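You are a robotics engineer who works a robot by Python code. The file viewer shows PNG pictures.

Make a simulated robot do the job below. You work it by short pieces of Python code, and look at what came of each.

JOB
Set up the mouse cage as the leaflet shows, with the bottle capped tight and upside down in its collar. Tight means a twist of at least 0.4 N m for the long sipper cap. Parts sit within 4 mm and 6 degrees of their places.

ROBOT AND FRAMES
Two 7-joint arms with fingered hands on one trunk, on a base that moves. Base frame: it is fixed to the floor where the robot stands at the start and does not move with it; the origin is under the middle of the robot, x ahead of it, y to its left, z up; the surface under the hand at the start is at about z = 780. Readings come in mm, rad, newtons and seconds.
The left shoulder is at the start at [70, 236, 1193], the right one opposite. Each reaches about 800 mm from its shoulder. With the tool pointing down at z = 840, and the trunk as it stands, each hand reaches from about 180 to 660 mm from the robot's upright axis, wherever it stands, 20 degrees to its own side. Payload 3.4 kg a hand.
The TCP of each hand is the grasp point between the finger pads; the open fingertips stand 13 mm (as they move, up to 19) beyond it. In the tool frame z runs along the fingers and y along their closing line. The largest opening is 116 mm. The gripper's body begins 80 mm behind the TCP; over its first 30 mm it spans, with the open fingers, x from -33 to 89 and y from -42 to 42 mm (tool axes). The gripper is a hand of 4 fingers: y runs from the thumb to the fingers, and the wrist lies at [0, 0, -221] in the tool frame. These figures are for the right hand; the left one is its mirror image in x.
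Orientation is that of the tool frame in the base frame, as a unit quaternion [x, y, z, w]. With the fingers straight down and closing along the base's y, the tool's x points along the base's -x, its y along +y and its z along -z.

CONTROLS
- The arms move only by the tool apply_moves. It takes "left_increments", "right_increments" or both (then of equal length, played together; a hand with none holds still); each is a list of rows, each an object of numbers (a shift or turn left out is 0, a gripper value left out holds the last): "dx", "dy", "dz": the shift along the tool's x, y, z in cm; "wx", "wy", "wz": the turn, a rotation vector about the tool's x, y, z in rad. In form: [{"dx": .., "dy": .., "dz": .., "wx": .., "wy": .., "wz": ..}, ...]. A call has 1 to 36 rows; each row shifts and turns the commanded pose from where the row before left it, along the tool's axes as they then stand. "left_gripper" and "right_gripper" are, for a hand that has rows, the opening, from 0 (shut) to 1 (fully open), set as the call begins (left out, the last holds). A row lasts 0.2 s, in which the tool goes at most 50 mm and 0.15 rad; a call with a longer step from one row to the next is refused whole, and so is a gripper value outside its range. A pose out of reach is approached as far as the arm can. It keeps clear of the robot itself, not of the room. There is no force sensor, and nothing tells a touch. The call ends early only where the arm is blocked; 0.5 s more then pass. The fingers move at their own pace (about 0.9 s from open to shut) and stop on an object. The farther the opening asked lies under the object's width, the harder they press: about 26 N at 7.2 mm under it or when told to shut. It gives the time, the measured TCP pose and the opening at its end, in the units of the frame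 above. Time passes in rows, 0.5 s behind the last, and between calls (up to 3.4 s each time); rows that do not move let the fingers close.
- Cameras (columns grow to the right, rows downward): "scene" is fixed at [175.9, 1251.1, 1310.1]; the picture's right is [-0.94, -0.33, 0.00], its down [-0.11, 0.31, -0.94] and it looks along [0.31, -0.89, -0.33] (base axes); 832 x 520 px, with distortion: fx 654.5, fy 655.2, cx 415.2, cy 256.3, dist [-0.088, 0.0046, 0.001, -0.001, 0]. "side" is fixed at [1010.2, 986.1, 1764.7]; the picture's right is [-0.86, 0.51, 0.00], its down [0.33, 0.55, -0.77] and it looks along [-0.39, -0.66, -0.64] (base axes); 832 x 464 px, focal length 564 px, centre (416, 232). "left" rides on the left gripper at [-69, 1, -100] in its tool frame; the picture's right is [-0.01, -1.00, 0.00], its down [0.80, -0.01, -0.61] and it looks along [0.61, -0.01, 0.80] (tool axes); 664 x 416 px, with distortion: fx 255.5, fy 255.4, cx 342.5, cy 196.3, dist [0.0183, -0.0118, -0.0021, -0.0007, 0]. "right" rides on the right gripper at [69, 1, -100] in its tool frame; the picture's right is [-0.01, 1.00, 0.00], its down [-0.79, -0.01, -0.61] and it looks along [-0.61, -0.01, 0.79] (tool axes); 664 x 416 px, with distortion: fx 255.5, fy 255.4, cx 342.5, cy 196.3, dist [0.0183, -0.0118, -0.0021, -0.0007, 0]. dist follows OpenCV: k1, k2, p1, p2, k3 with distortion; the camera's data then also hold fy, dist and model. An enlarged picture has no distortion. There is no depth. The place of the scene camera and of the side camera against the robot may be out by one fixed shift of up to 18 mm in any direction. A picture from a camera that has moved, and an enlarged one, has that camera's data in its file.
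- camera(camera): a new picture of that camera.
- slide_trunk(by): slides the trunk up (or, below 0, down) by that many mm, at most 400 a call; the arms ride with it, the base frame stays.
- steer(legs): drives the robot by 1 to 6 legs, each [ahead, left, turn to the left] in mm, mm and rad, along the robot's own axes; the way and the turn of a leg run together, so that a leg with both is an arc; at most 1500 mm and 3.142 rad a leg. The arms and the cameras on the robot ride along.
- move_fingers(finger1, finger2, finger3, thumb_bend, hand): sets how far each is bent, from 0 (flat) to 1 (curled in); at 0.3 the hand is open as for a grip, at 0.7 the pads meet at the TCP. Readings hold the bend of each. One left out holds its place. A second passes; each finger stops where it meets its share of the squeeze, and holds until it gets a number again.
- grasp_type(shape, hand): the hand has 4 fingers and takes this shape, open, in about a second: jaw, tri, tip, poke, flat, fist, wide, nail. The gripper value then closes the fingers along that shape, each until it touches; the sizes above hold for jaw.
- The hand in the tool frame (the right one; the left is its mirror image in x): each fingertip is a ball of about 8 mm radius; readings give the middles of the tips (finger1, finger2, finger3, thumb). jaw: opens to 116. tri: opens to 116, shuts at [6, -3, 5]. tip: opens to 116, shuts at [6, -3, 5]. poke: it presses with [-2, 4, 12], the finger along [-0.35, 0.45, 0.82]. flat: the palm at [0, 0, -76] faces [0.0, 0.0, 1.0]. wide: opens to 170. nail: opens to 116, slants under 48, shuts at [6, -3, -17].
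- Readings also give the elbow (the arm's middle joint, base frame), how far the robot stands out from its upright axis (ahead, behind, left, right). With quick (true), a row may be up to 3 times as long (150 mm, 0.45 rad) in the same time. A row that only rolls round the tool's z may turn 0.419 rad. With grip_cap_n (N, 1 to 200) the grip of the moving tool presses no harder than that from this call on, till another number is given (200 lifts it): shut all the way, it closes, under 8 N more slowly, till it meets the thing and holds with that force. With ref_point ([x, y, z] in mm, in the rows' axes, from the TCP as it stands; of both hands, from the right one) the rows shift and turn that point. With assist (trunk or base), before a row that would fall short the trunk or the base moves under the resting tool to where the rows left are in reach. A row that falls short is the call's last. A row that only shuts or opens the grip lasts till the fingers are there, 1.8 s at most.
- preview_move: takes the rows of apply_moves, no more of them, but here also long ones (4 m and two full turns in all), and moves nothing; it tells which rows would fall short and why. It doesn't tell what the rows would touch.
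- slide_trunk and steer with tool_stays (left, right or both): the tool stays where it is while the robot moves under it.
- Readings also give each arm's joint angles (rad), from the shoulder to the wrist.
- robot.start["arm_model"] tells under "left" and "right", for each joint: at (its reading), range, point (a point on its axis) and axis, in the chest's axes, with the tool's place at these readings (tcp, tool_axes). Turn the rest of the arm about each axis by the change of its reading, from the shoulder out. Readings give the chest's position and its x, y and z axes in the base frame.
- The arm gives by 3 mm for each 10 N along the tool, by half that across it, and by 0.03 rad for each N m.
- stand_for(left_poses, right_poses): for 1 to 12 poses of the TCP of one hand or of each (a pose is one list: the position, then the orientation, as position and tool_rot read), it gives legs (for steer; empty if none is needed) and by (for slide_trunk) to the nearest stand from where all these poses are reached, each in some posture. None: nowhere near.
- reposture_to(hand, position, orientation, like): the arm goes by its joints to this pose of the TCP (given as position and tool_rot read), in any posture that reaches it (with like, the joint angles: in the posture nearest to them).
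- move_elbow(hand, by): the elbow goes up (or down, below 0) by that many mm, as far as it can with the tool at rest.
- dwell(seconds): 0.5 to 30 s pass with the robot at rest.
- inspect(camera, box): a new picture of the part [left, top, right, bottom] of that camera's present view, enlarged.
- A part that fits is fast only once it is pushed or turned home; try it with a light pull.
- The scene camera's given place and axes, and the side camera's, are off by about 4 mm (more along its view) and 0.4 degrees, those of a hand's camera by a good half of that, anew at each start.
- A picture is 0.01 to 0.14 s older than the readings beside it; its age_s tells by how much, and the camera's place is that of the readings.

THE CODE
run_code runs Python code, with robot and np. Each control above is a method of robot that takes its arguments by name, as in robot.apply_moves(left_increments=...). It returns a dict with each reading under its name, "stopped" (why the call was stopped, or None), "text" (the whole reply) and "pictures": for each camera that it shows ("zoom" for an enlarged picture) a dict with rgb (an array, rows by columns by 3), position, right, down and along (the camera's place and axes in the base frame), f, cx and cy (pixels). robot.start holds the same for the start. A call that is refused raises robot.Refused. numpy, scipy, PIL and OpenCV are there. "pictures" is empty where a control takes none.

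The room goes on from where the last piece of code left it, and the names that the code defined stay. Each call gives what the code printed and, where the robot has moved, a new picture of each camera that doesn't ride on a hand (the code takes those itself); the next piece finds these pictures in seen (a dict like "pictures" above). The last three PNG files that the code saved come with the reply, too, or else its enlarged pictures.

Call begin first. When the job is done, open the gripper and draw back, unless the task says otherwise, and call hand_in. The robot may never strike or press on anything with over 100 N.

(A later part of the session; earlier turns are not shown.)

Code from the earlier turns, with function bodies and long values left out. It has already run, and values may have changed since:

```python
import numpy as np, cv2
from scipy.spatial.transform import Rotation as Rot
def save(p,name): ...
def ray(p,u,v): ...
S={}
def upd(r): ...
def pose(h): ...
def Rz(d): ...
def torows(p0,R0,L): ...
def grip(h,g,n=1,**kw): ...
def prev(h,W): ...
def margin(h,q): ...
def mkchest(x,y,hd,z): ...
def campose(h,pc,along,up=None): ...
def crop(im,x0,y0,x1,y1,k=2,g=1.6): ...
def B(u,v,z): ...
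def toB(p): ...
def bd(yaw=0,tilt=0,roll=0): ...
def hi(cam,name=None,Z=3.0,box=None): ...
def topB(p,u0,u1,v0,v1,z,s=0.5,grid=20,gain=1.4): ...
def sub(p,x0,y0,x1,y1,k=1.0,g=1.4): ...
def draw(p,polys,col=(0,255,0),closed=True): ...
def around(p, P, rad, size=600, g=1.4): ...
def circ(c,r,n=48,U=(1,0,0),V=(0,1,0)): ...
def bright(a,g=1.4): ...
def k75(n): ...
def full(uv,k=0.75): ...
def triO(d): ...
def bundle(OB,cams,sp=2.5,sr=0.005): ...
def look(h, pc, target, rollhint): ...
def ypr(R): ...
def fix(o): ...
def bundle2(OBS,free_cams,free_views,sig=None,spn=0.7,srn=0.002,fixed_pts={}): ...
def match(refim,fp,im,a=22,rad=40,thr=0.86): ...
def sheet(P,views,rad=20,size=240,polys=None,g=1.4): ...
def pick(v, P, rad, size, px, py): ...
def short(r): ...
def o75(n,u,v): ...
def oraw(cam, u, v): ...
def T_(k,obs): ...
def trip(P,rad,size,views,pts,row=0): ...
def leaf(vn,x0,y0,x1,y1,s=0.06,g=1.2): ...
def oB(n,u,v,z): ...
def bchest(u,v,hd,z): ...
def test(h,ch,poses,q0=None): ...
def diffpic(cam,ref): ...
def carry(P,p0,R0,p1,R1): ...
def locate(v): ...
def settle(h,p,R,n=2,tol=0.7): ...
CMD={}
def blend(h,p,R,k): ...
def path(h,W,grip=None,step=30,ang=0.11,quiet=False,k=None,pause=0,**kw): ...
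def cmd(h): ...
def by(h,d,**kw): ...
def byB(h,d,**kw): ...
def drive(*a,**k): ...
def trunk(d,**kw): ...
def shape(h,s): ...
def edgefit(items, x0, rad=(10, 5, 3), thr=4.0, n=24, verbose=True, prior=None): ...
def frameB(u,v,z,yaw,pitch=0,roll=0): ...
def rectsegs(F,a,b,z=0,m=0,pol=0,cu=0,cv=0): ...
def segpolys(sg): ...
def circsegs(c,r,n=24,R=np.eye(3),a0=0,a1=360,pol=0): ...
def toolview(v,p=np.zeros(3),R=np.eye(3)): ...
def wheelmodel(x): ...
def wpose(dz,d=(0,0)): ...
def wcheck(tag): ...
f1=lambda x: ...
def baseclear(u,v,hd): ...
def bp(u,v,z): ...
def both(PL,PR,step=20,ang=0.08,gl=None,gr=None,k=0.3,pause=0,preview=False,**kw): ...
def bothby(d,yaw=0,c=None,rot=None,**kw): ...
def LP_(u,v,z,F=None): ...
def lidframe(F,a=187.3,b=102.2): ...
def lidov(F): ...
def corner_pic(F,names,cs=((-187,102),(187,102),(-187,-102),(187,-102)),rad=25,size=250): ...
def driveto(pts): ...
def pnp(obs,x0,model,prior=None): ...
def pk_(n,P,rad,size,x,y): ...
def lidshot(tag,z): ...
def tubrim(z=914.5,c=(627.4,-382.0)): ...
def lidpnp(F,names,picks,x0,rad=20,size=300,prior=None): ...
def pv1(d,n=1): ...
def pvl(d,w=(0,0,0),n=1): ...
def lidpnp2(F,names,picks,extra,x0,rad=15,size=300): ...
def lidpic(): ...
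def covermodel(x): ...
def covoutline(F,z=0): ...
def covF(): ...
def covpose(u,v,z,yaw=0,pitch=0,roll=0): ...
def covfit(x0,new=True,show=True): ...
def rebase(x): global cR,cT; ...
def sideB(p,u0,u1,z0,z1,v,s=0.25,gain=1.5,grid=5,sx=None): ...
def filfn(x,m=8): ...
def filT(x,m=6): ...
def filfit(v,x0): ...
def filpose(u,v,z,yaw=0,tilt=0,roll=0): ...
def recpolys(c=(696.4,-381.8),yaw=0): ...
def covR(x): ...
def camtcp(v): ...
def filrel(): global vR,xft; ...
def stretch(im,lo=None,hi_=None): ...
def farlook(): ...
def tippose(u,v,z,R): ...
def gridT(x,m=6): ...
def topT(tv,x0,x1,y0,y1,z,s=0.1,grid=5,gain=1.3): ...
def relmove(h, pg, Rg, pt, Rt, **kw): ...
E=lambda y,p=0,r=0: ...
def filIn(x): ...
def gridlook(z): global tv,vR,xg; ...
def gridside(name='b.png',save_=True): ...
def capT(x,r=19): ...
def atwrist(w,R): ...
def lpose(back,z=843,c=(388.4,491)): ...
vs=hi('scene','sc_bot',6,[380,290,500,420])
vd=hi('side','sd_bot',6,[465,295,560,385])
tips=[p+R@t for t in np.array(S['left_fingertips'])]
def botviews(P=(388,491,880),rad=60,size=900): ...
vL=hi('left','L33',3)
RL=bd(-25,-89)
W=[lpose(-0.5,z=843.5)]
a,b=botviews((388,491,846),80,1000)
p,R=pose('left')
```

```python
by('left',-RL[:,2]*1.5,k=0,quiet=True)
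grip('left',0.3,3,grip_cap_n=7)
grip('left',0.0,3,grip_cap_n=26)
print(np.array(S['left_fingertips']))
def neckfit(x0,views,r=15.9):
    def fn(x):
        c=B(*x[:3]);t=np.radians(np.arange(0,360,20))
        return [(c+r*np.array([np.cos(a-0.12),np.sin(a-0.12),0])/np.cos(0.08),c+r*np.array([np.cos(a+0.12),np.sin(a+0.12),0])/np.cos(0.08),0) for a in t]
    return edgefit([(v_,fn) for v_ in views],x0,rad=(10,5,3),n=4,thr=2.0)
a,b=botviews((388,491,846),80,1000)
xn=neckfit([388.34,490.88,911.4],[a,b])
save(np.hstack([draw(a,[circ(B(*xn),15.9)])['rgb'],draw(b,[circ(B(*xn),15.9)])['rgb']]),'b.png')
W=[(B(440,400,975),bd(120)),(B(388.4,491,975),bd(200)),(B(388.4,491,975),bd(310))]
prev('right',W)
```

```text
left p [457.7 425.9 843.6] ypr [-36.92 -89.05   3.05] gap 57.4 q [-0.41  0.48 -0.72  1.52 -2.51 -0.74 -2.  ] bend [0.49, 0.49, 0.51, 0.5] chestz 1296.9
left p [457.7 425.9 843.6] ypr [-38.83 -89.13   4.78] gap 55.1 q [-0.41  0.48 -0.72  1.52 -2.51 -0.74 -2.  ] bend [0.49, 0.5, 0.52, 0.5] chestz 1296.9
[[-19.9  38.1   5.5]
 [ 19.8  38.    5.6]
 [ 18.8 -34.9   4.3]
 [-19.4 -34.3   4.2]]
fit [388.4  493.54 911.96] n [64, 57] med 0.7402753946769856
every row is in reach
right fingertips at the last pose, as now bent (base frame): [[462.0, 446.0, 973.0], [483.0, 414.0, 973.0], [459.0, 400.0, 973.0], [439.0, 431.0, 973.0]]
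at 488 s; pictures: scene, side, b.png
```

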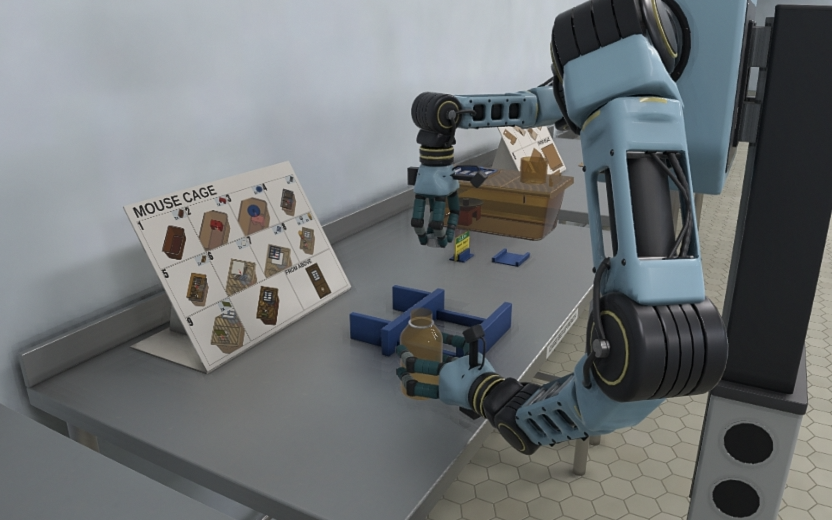

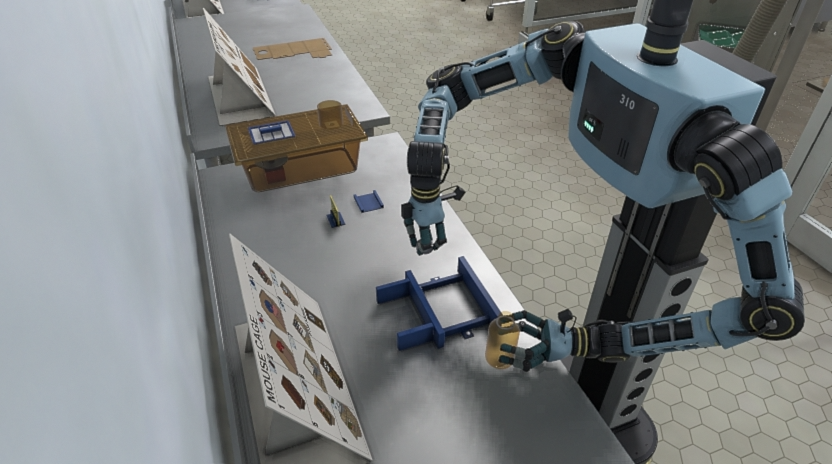

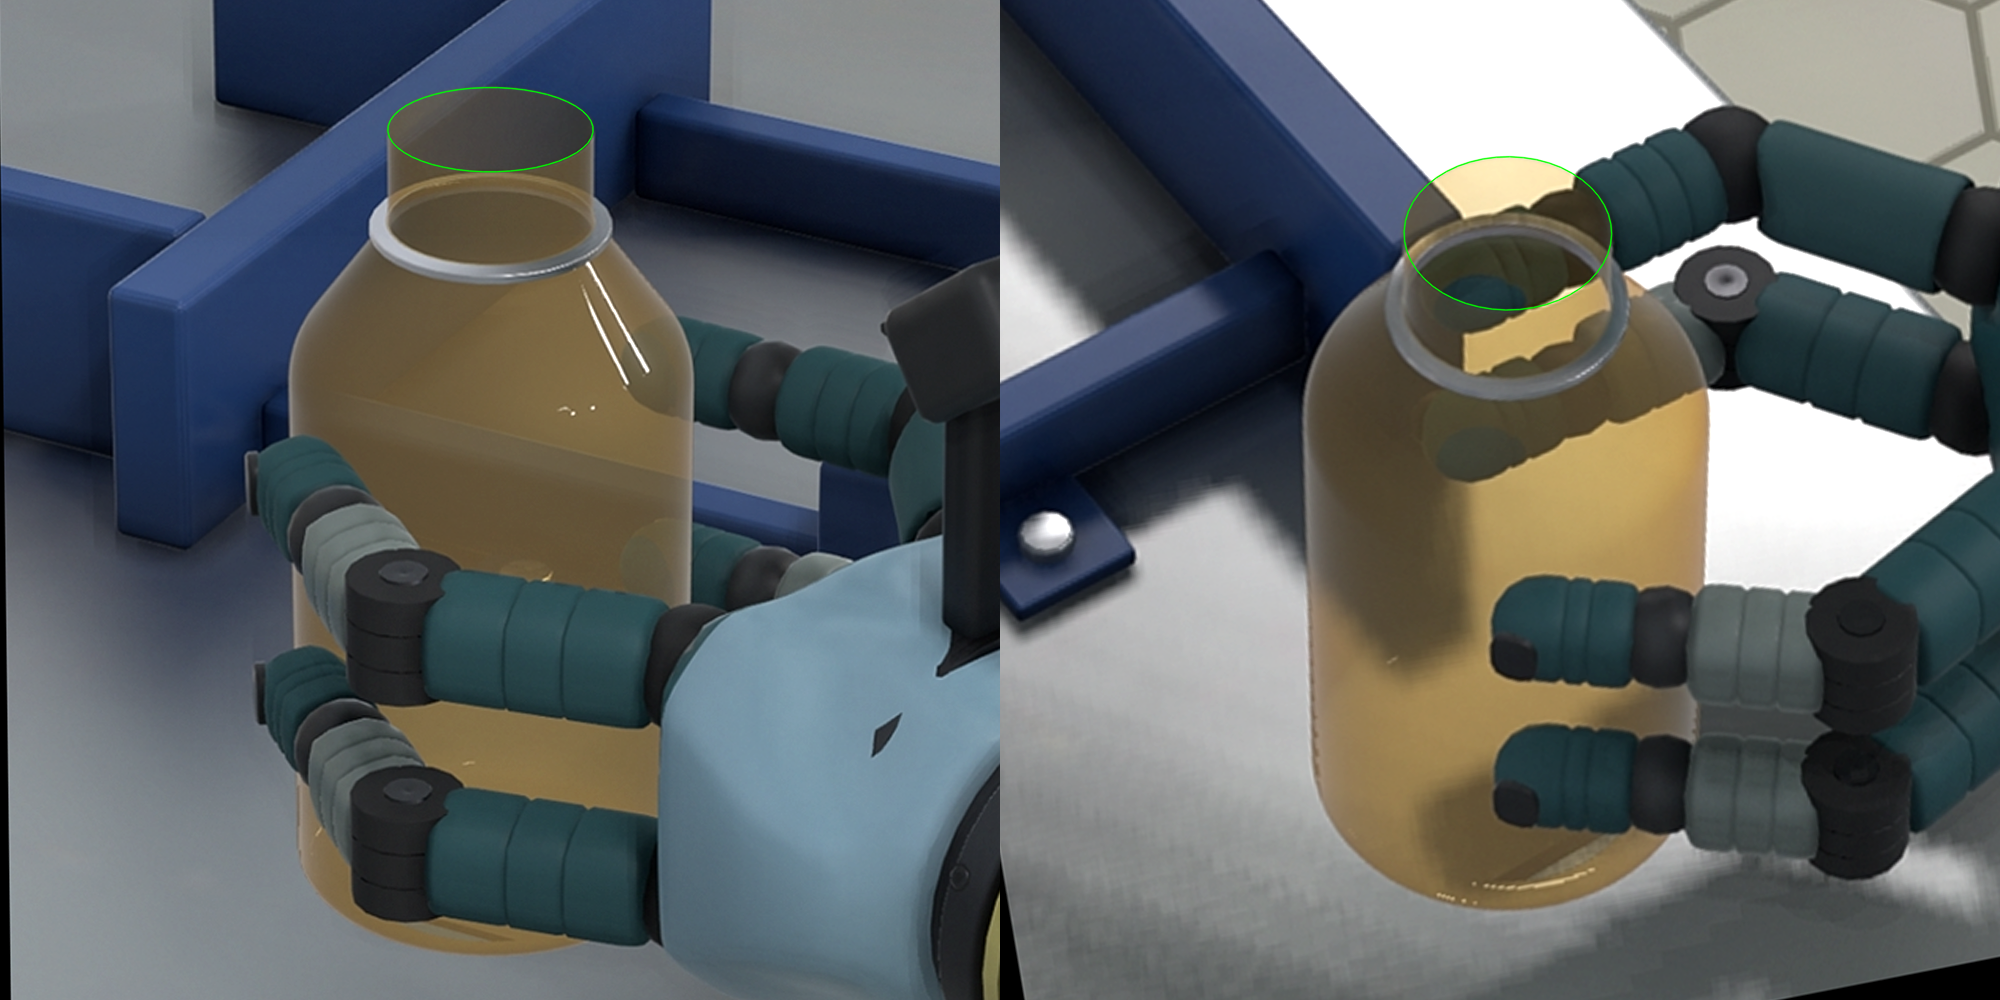

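```python
CT=np.array([0,-0.6,16.3])   # cap's lower face centre in the tool frame
def cappose(u,v,z,yaw):
    R=bd(yaw);return B(u,v,z)-R@CT,R
W=[(B(440,400,975),bd(120)),(B(388.4,493,975),bd(200)),(B(388.4,493,975),bd(310)),cappose(388.4,493.5,919,310)]
path('right',W,step=25,ang=0.115)
a,b=botviews((388,493,915),50,900)
xn=neckfit(xn,[a,b])
p,R=pose('right');cc=p+R@CT;print('cap bottom by readings',toB(cc))
f_=lambda v_:draw(draw(v_,[circ(B(*xn),15.9)]),[circ(cc,18.7),circ(cc+[0,0,15.5],18.7)],(255,0,0))['rgb']
save(np.hstack([f_(a),f_(b)]),'b.png')
vR=hi('right','R60',3);tv=toolview(vR)
save(topT(tv,-45,45,-45,45,40,0.09),'a.png')
```

```text
right B [388.5  492.95 937.  ] errB [-0.36 -0.94  1.7 ] rot [-0.07  0.15 -0.28] gap 18.7 q [ 1.36 -0.04 -1.8   1.54 -1.78  1.34 -2.22] cz 1296.1
fit [388.48 494.25 911.77] n [41, 35] med 0.7194100880250427
cap bottom by readings [387.99 492.54 920.7 ]
at 500 s; pictures: scene, side, b.png, a.png
```

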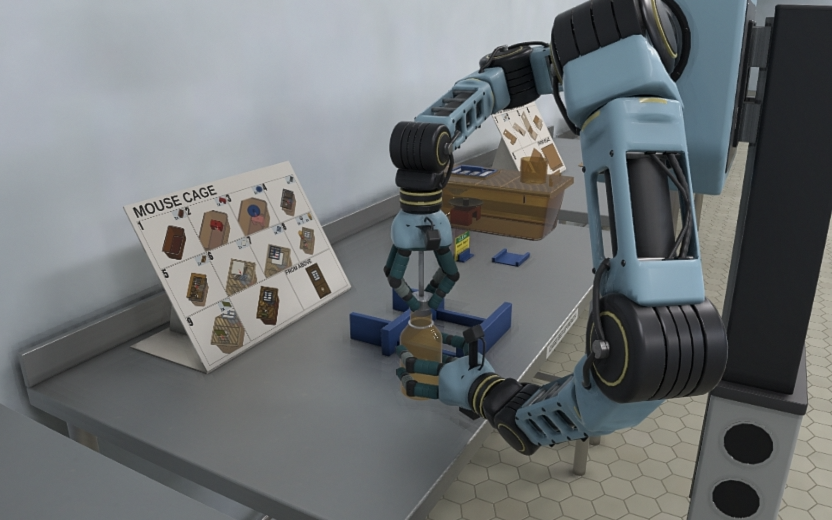

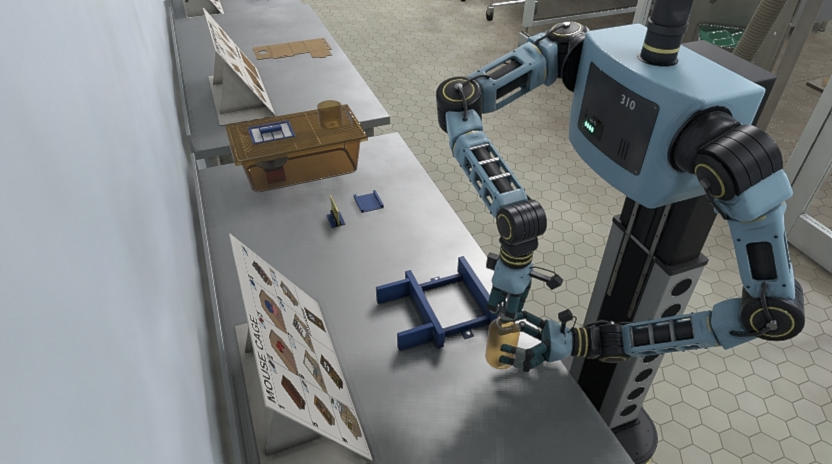

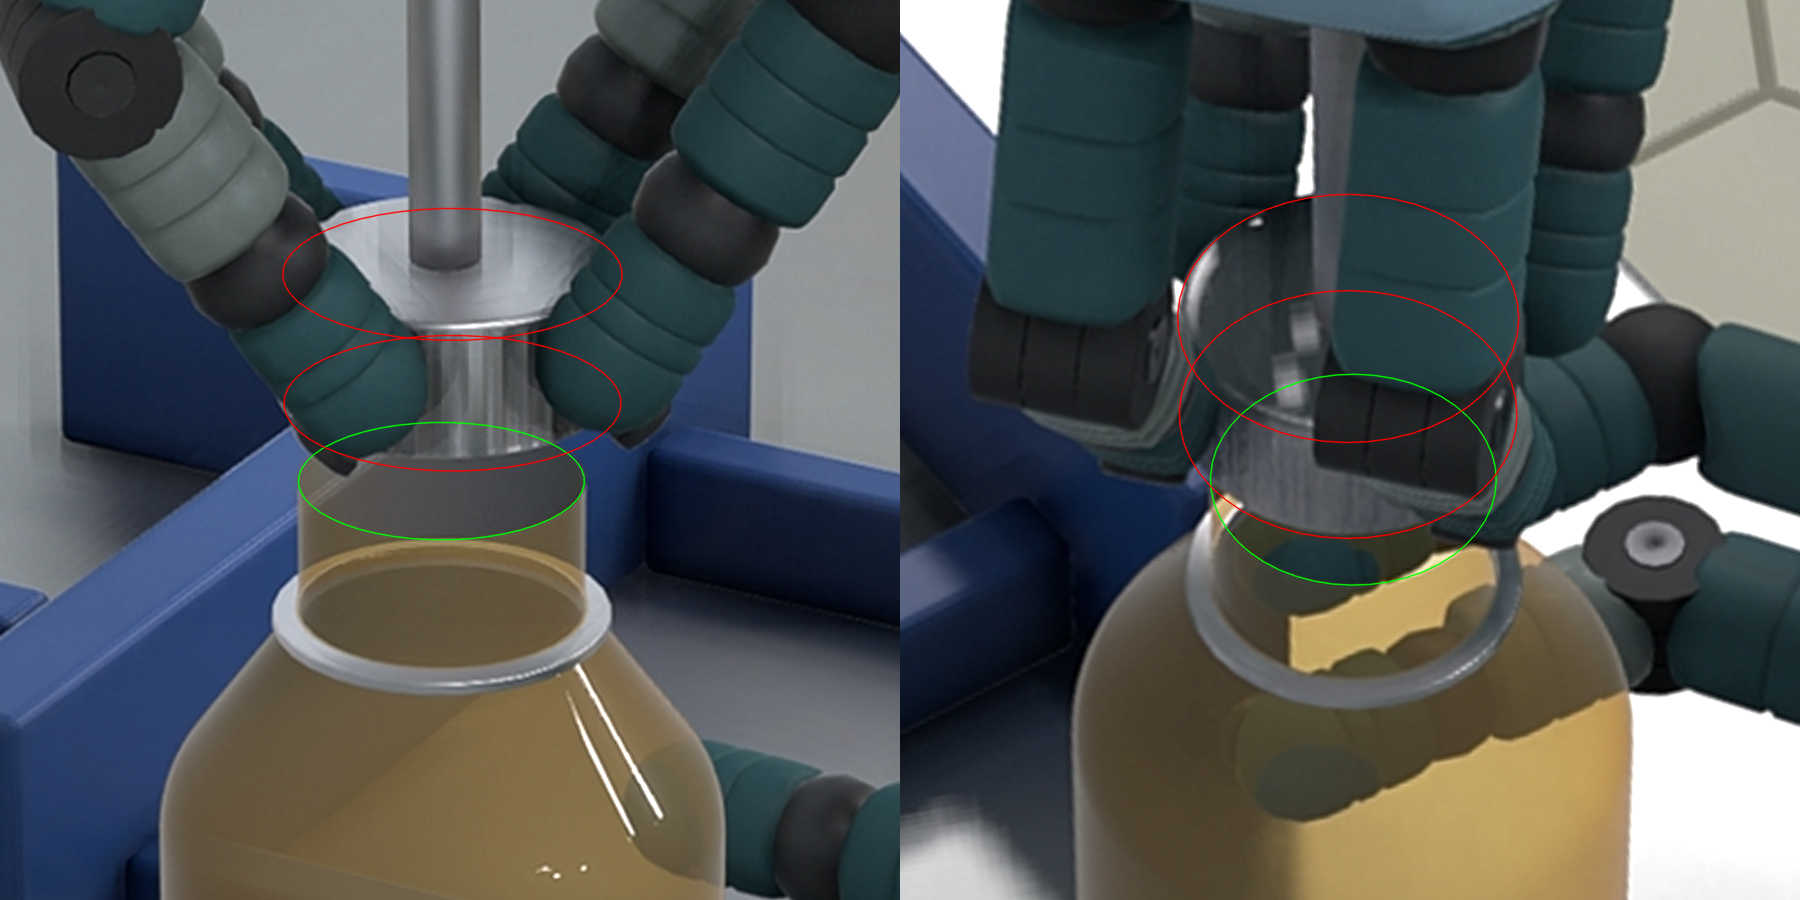

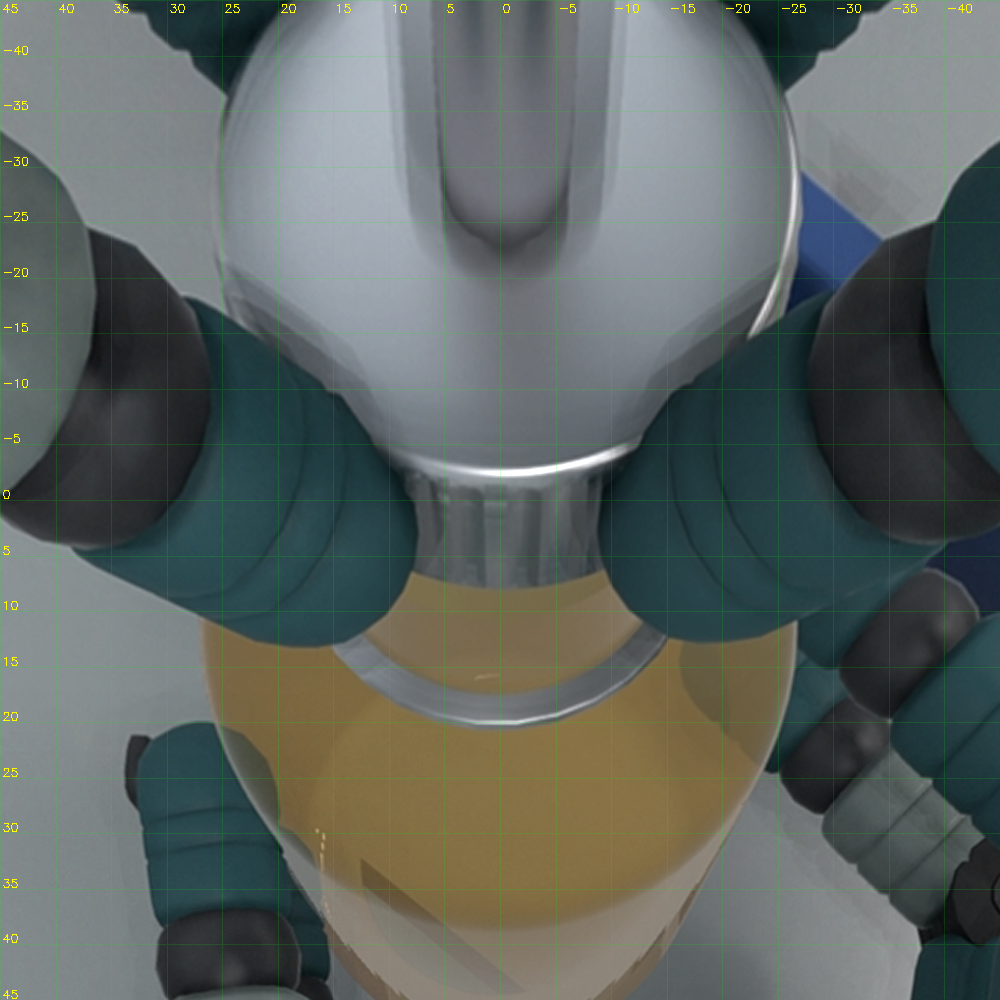

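```python
byB('right',(0.1,0.85,-7),step=3,k=0,pause=1)
def caplook(name='b.png',P=(388,494,910),rad=40,sv=True):
    a,b=botviews(P,rad,800)
    vL=hi('left',None,3,[230,0,450,130])
    c_=cv2.resize(bright(vL,1.2),None,fx=800/390*0.6,fy=800/390*0.6)
    im=np.zeros((800,1600+c_.shape[1],3),np.uint8);im[:,:800]=a['rgb'];im[:,800:1600]=b['rgb'];im[:c_.shape[0],1600:]=c_
    if sv: save(im,name)
    return a,b,im
a,b,im=caplook()
```

```text
right B [389.33 494.09 929.6 ] errB [ 0.55 -0.18  0.45] rot [-0.03  0.07 -0.14] gap 18.7 q [ 1.35 -0.04 -1.81  1.52 -1.79  1.33 -2.22] cz 1296.1
at 502 s; pictures: scene, side
```

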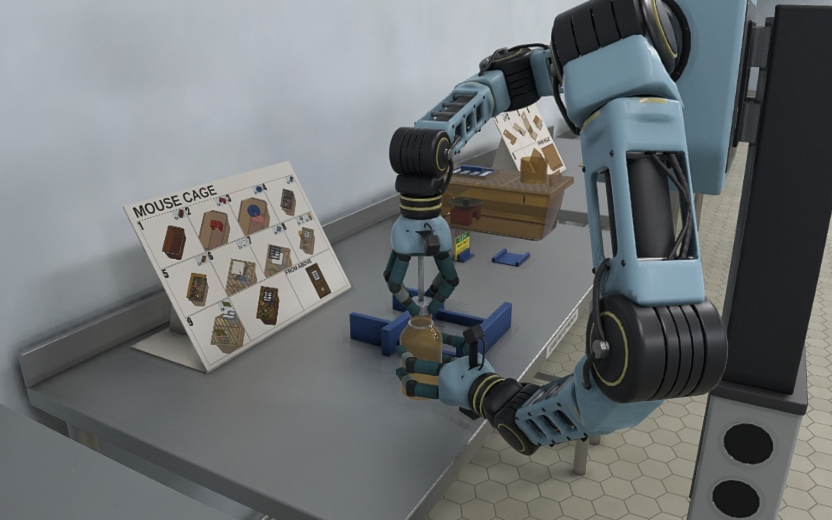

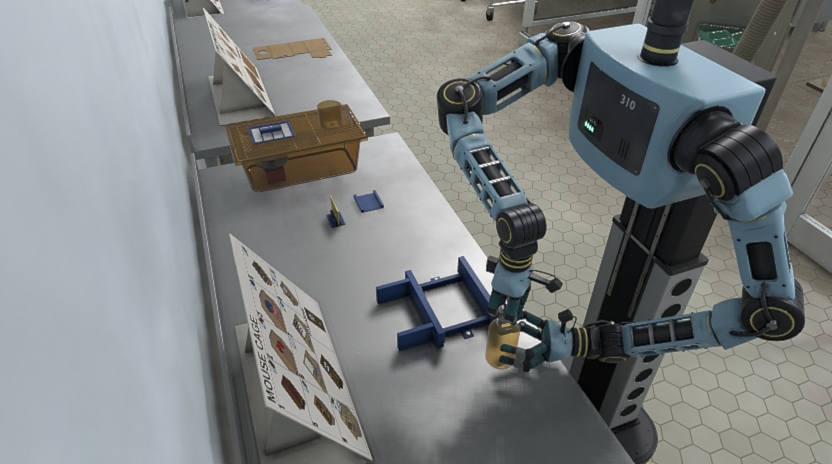

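```python
def caplook(name='b.png',P=(388,494,910),rad=36,sv=True):
    a,b=botviews(P,rad,640)
    vL=hi('left',None,3,[240,0,444,130])
    c_=bright(vL,1.2)
    im=np.zeros((640,1280+c_.shape[1],3),np.uint8);im[:,:640]=a['rgb'];im[:,640:1280]=b['rgb'];im[:c_.shape[0],1280:]=c_
    if sv: save(im,name)
    return a,b,im
a,b,im=caplook();print(im.shape)
```

```text
(640, 1892, 3)
at 502 s; pictures: b.png
```

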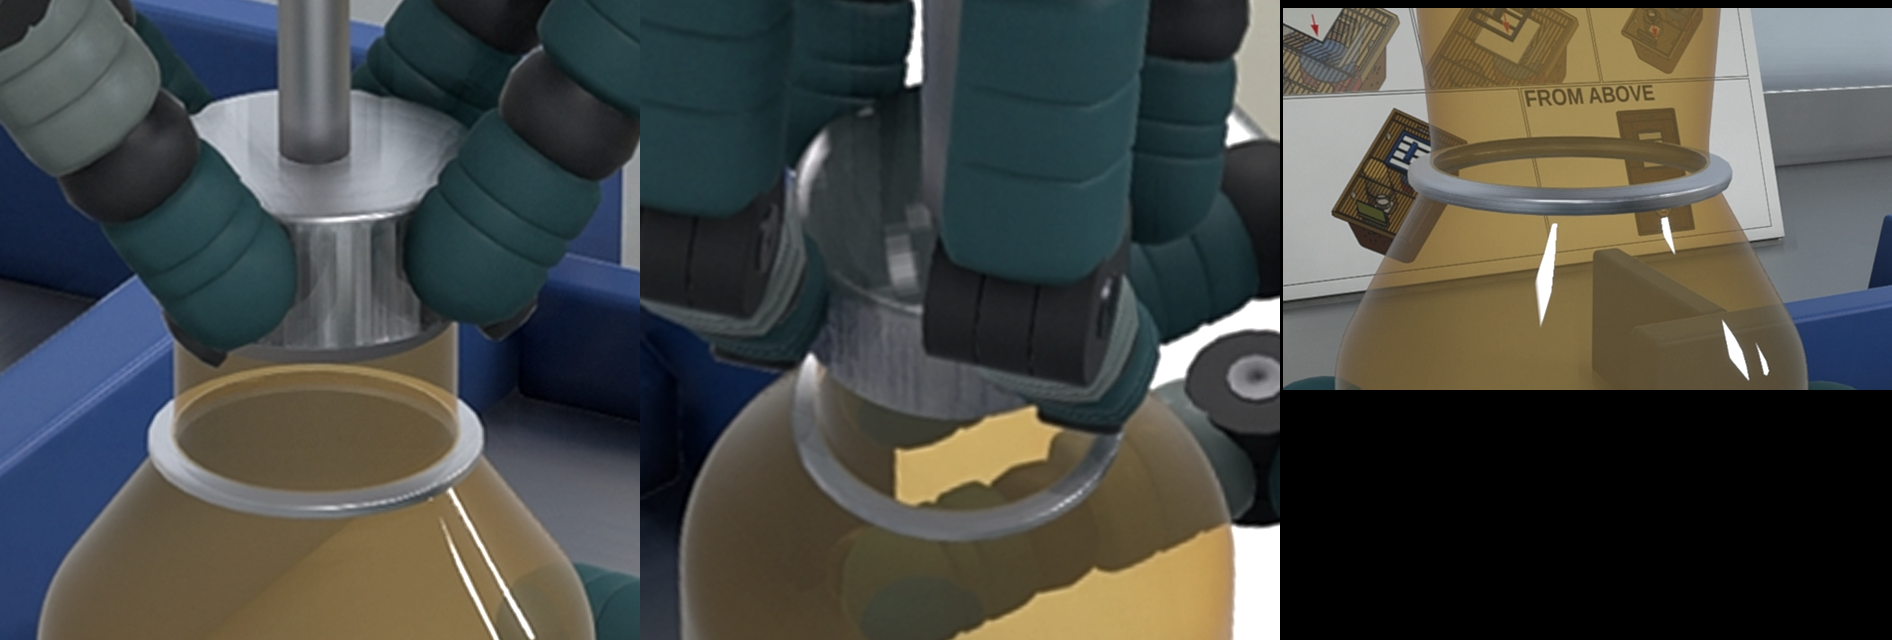

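```python
byB('right',(0,0,-8),step=2,k=0,pause=1)
_,_,i1=caplook(sv=False)
e=pose('right')[0][2]-cmd('right')[0][2]
if e<2.0:
    byB('right',(0,0,-4),step=1.2,k=0,pause=1)
_,_,i2=caplook(sv=False)
save(np.vstack([i1,i2]),'b.png')
```

```text
right B [389.3  494.29 922.  ] errB [0.52 0.02 0.85] rot [ 0.07  0.03 -0.14] gap 18.7 q [ 1.33 -0.05 -1.83  1.5  -1.8   1.32 -2.23] cz 1296.1
right B [389.77 494.47 918.3 ] errB [1.   0.2  1.15] rot [-0.07 -0.03 -0.14] gap 18.7 q [ 1.33 -0.05 -1.83  1.5  -1.8   1.31 -2.23] cz 1296.1
at 505 s; pictures: scene, side, b.png
```

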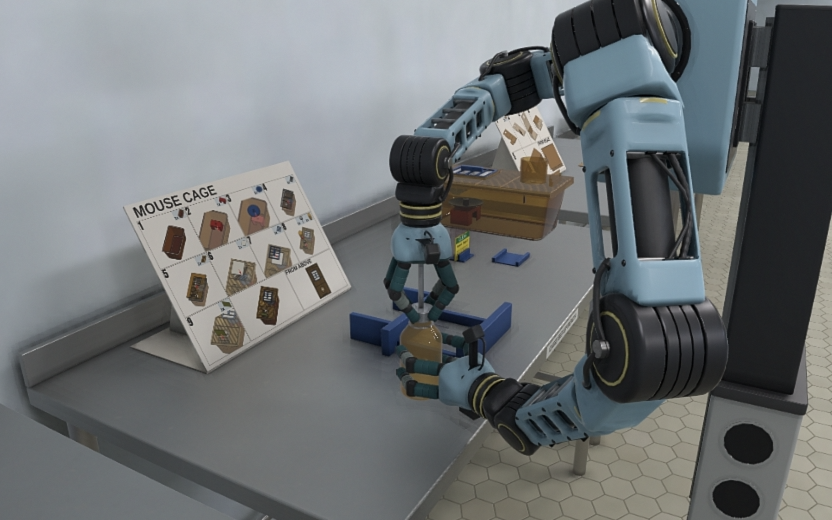

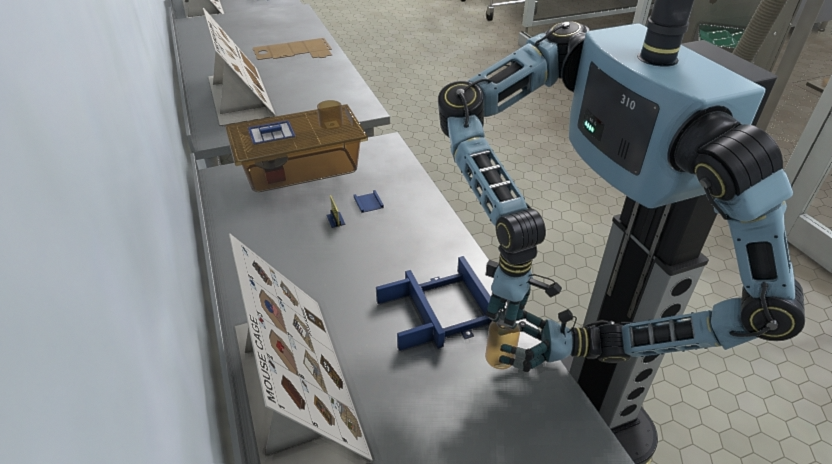

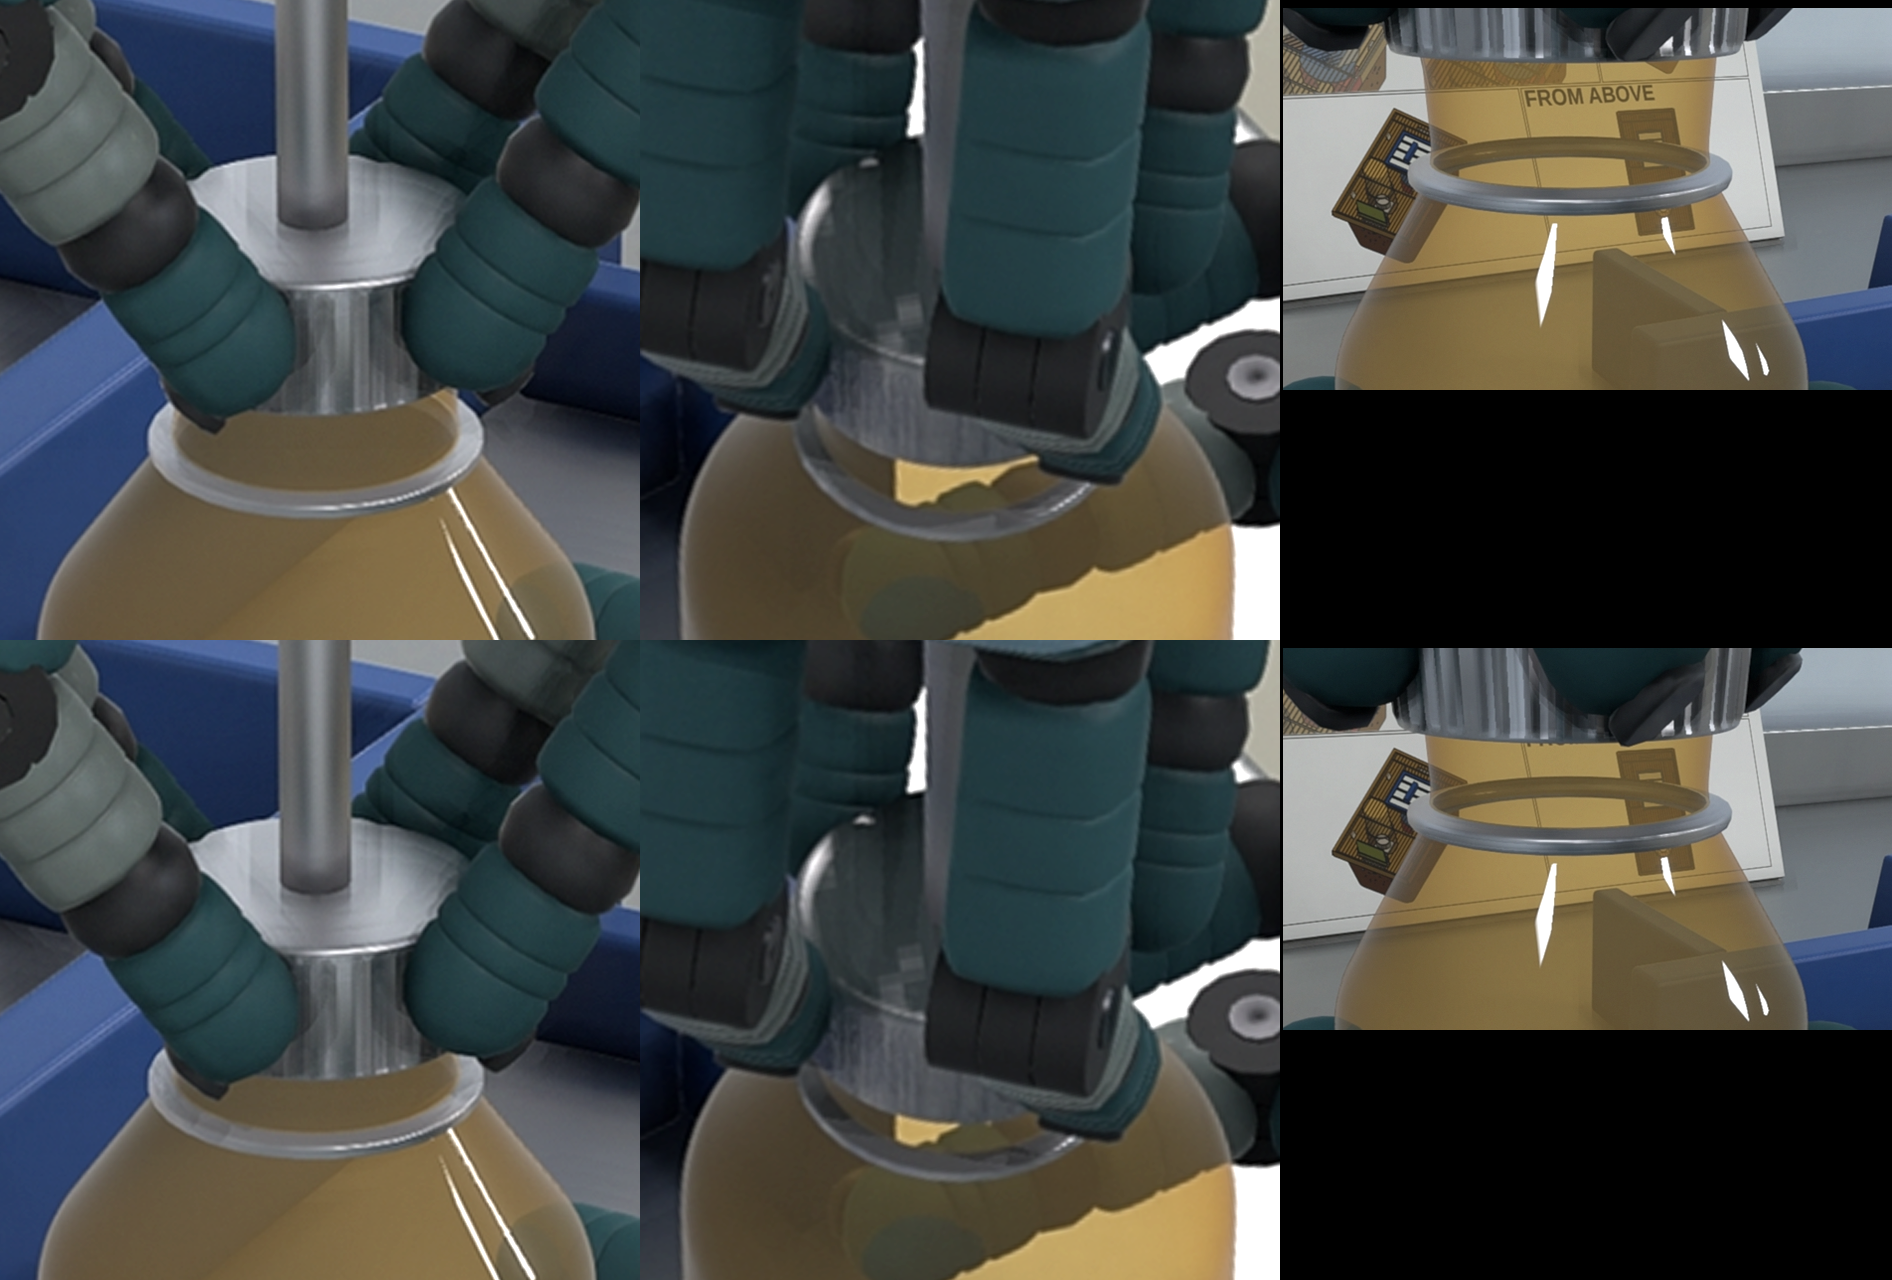

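```python
def capgap():
    vL=hi('left',None,3,[240,0,444,130]);a=vL['rgb'].astype(np.float32)
    amber=(a[...,0]-a[...,2])/(a.sum(2)+30)
    out=[]
    for xs in (slice(215,235),slice(245,265),slice(280,300),slice(320,340),slice(350,370)):
        pr=amber[12:260,xs].mean(1)>0.12
        on=np.where(pr[1:]&~pr[:-1])[0]+13
        out.append(int(on[0]) if len(on) else -1)
    pr=amber[12:260,280:300].mean(1)>0.12;on=np.where(pr[1:]&~pr[:-1])[0]+13
    return out,[int(o) for o in on]
print(capgap())
byB('right',(0,0,-2),step=1,k=0,pause=1)
print(capgap())
_,_,i2=caplook()
```

```text
([103, 104, 104, 103, 104], [104, 216])
right B [389.76 494.56 918.  ] errB [0.98 0.3  2.85] rot [-0.07 -0.03 -0.14] gap 18.7 q [ 1.33 -0.05 -1.83  1.5  -1.8   1.31 -2.23] cz 1297.2
([103, 104, 104, 104, 106], [104, 216])
at 507 s; pictures: scene, side, b.png
```

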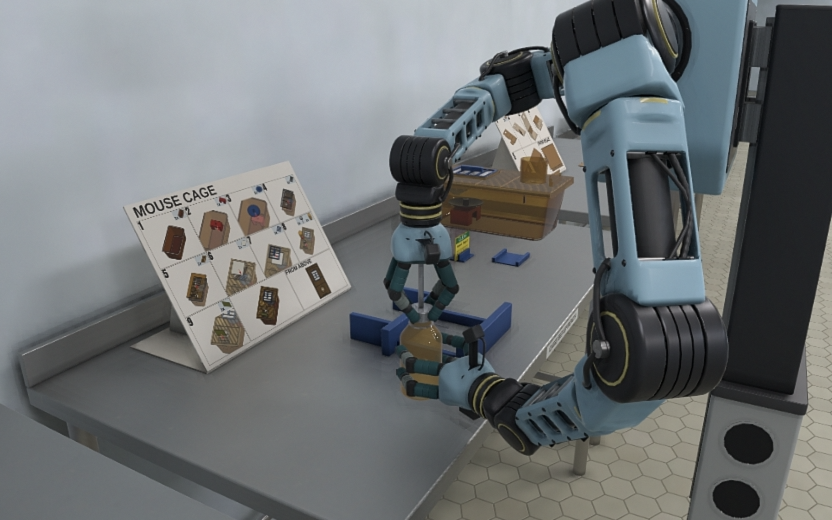

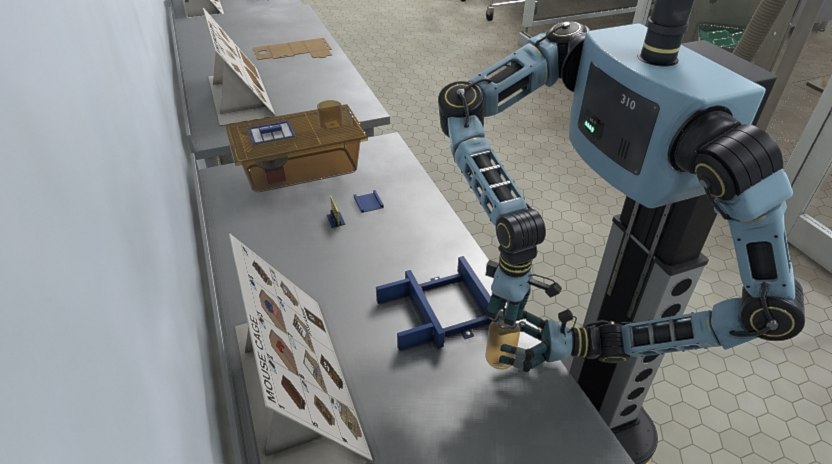

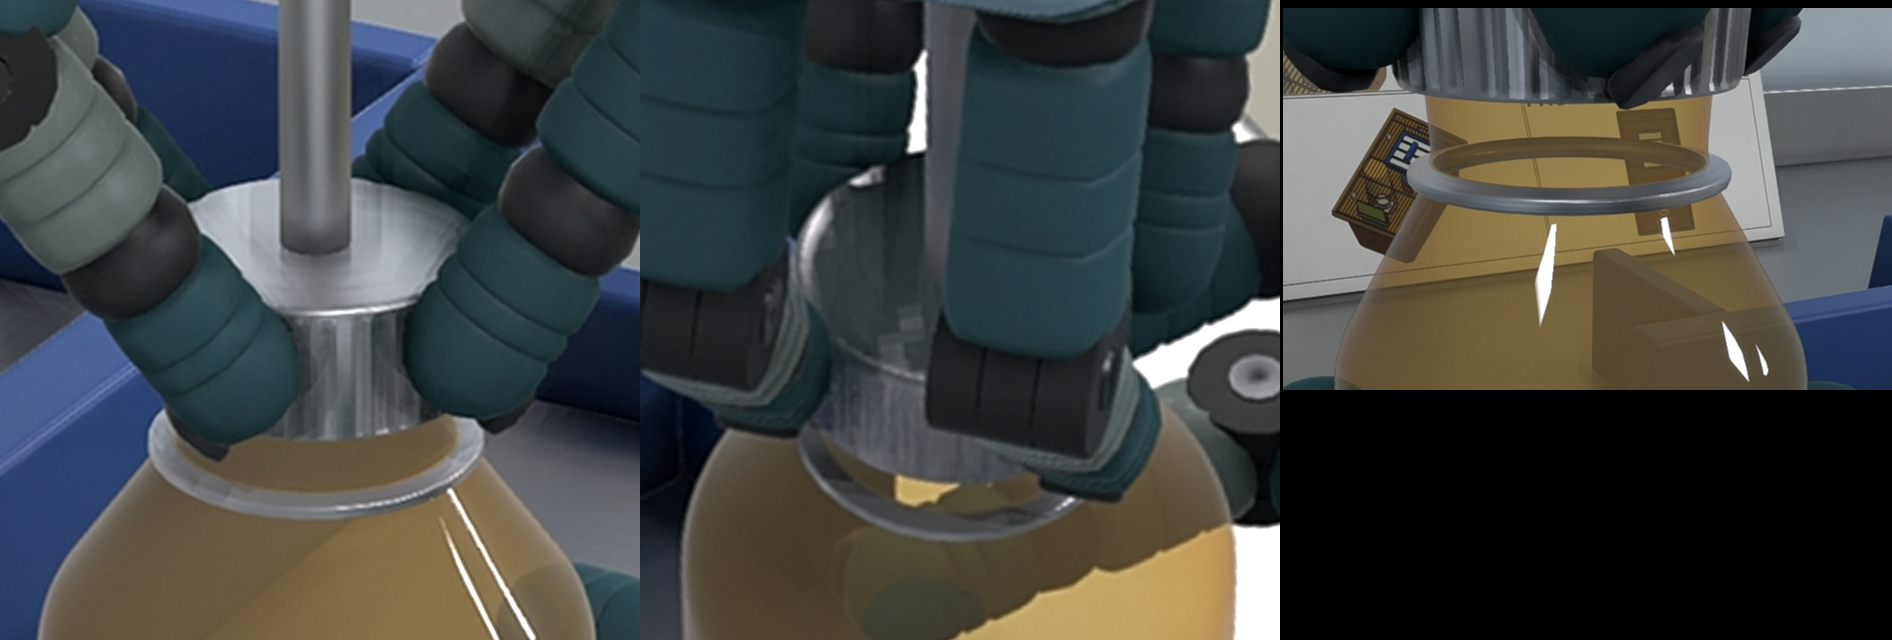

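```python
def leftref():
    return hi('left',None,3,[0,0,664,200])
def lefttwist(ref,cur):
    # camera motion from background features (PnP on assumed planes)
    g0=cv2.cvtColor(bright(ref,1.3),cv2.COLOR_RGB2GRAY);g1=cv2.cvtColor(bright(cur,1.3),cv2.COLOR_RGB2GRAY)
    m=np.zeros_like(g0);m[30:400,20:740]=255;m[30:400,1330:1980]=255
    p0=cv2.goodFeaturesToTrack(g0,150,0.02,12,mask=m)
    p1,ok,er=cv2.calcOpticalFlowPyrLK(g0,g1,p0,None,winSize=(25,25),maxLevel=3)
    ok=ok[:,0]>0;p0=p0[ok,0];p1=p1[ok,0];an=[];D=[]
    for a,b in zip(p0,p1):
        o,r0=ray(ref,*a);_,r1=ray(ref,*b)
        an.append(np.degrees(np.arctan2(r0[0]*r1[1]-r0[1]*r1[0],r0[0]*r1[0]+r0[1]*r1[1])))
    an=np.array(an);L=p0[:,0]<1000
    return -np.median(an),(-np.median(an[L]),-np.median(an[~L]),len(an))
LREF=leftref();LP0=pose('left')
TURN=0
def turn(deg,dz=0,ang=0.11,look=True):
    global TURN
    p,R=cmd('right');c=p+R@np.array([CT[0],CT[1],0]);n=max(1,int(np.ceil(abs(np.radians(deg))/ang)))
    W=[]
    for i in range(1,n+1):
        Q=Rz(-deg*i/n);W.append((c+Q@(p-c)+np.array([0,0,dz*i/n]),Q@R))
    rows=torows(p,R,W)+[dict(dx=0)]
    for i in range(0,len(rows),36):
        r=upd(robot.apply_moves(right_increments=rows[i:i+36]));short(r)
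        if r.get('stopped'):print('STOP',r['stopped'])
    CMD['right']=W[-1];TURN+=deg;report()
def report():
    pm,Rm=pose('right');p,R=cmd('right')
    er=toB(np.degrees(Rot.from_matrix(Rm@R.T).as_rotvec()));pl,Rl=pose('left')
    el=toB(np.degrees(Rot.from_matrix(Rl@LP0[1].T).as_rotvec()))
    t,det=lefttwist(LREF,leftref())
    print('turn',TURN,'| R err',toB(pm-p),'rot',er,'q7',S['right_joint angles'][6],'gap',S['right_finger_gap'],'| L rot',el,'cam %.2f'%t,np.array(det),'| gap px',capgap())
grip('right',0.0,2,grip_cap_n=24)
report()
turn(45,-0.2);turn(45,-0.3)
_,_,i2=caplook()
```

```text
right p [461.8 427.4 917.5] ypr [-59.33  -0.06  -0.1 ] gap 19.3 q [ 1.33 -0.05 -1.83  1.5  -1.8   1.31 -2.23] bend [0.68, 0.67, 0.67, 0.64] chestz 1297.2
turn 0 | R err [0.04 0.45 2.35] rot [-0.07 -0.03 -0.14] q7 -2.229 gap 19.3 | L rot [-0.07  0.09 -0.1 ] cam -0.04 [ -0.04  -0.05 150.  ] | gap px ([103, 104, 104, 108, 103], [104, 216])
turn 45 | R err [0.3  0.35 2.25] rot [-0.27 -0.17  0.22] q7 -1.463 gap 19.3 | L rot [ 0.08 -0.01  0.08] cam -0.06 [ -0.07  -0.06 150.  ] | gap px ([107, 109, 109, 108, 108], [109, 216])
turn 90 | R err [-0.48 -0.01  1.75] rot [-0.07 -0.03  0.3 ] q7 -0.695 gap 19.3 | L rot [ 0.08 -0.01 -0.08] cam -0.08 [ -0.08  -0.07 150.  ] | gap px ([112, 113, 114, 113, 112], [114, 216])
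at 513 s; pictures: scene, side, b.png
```

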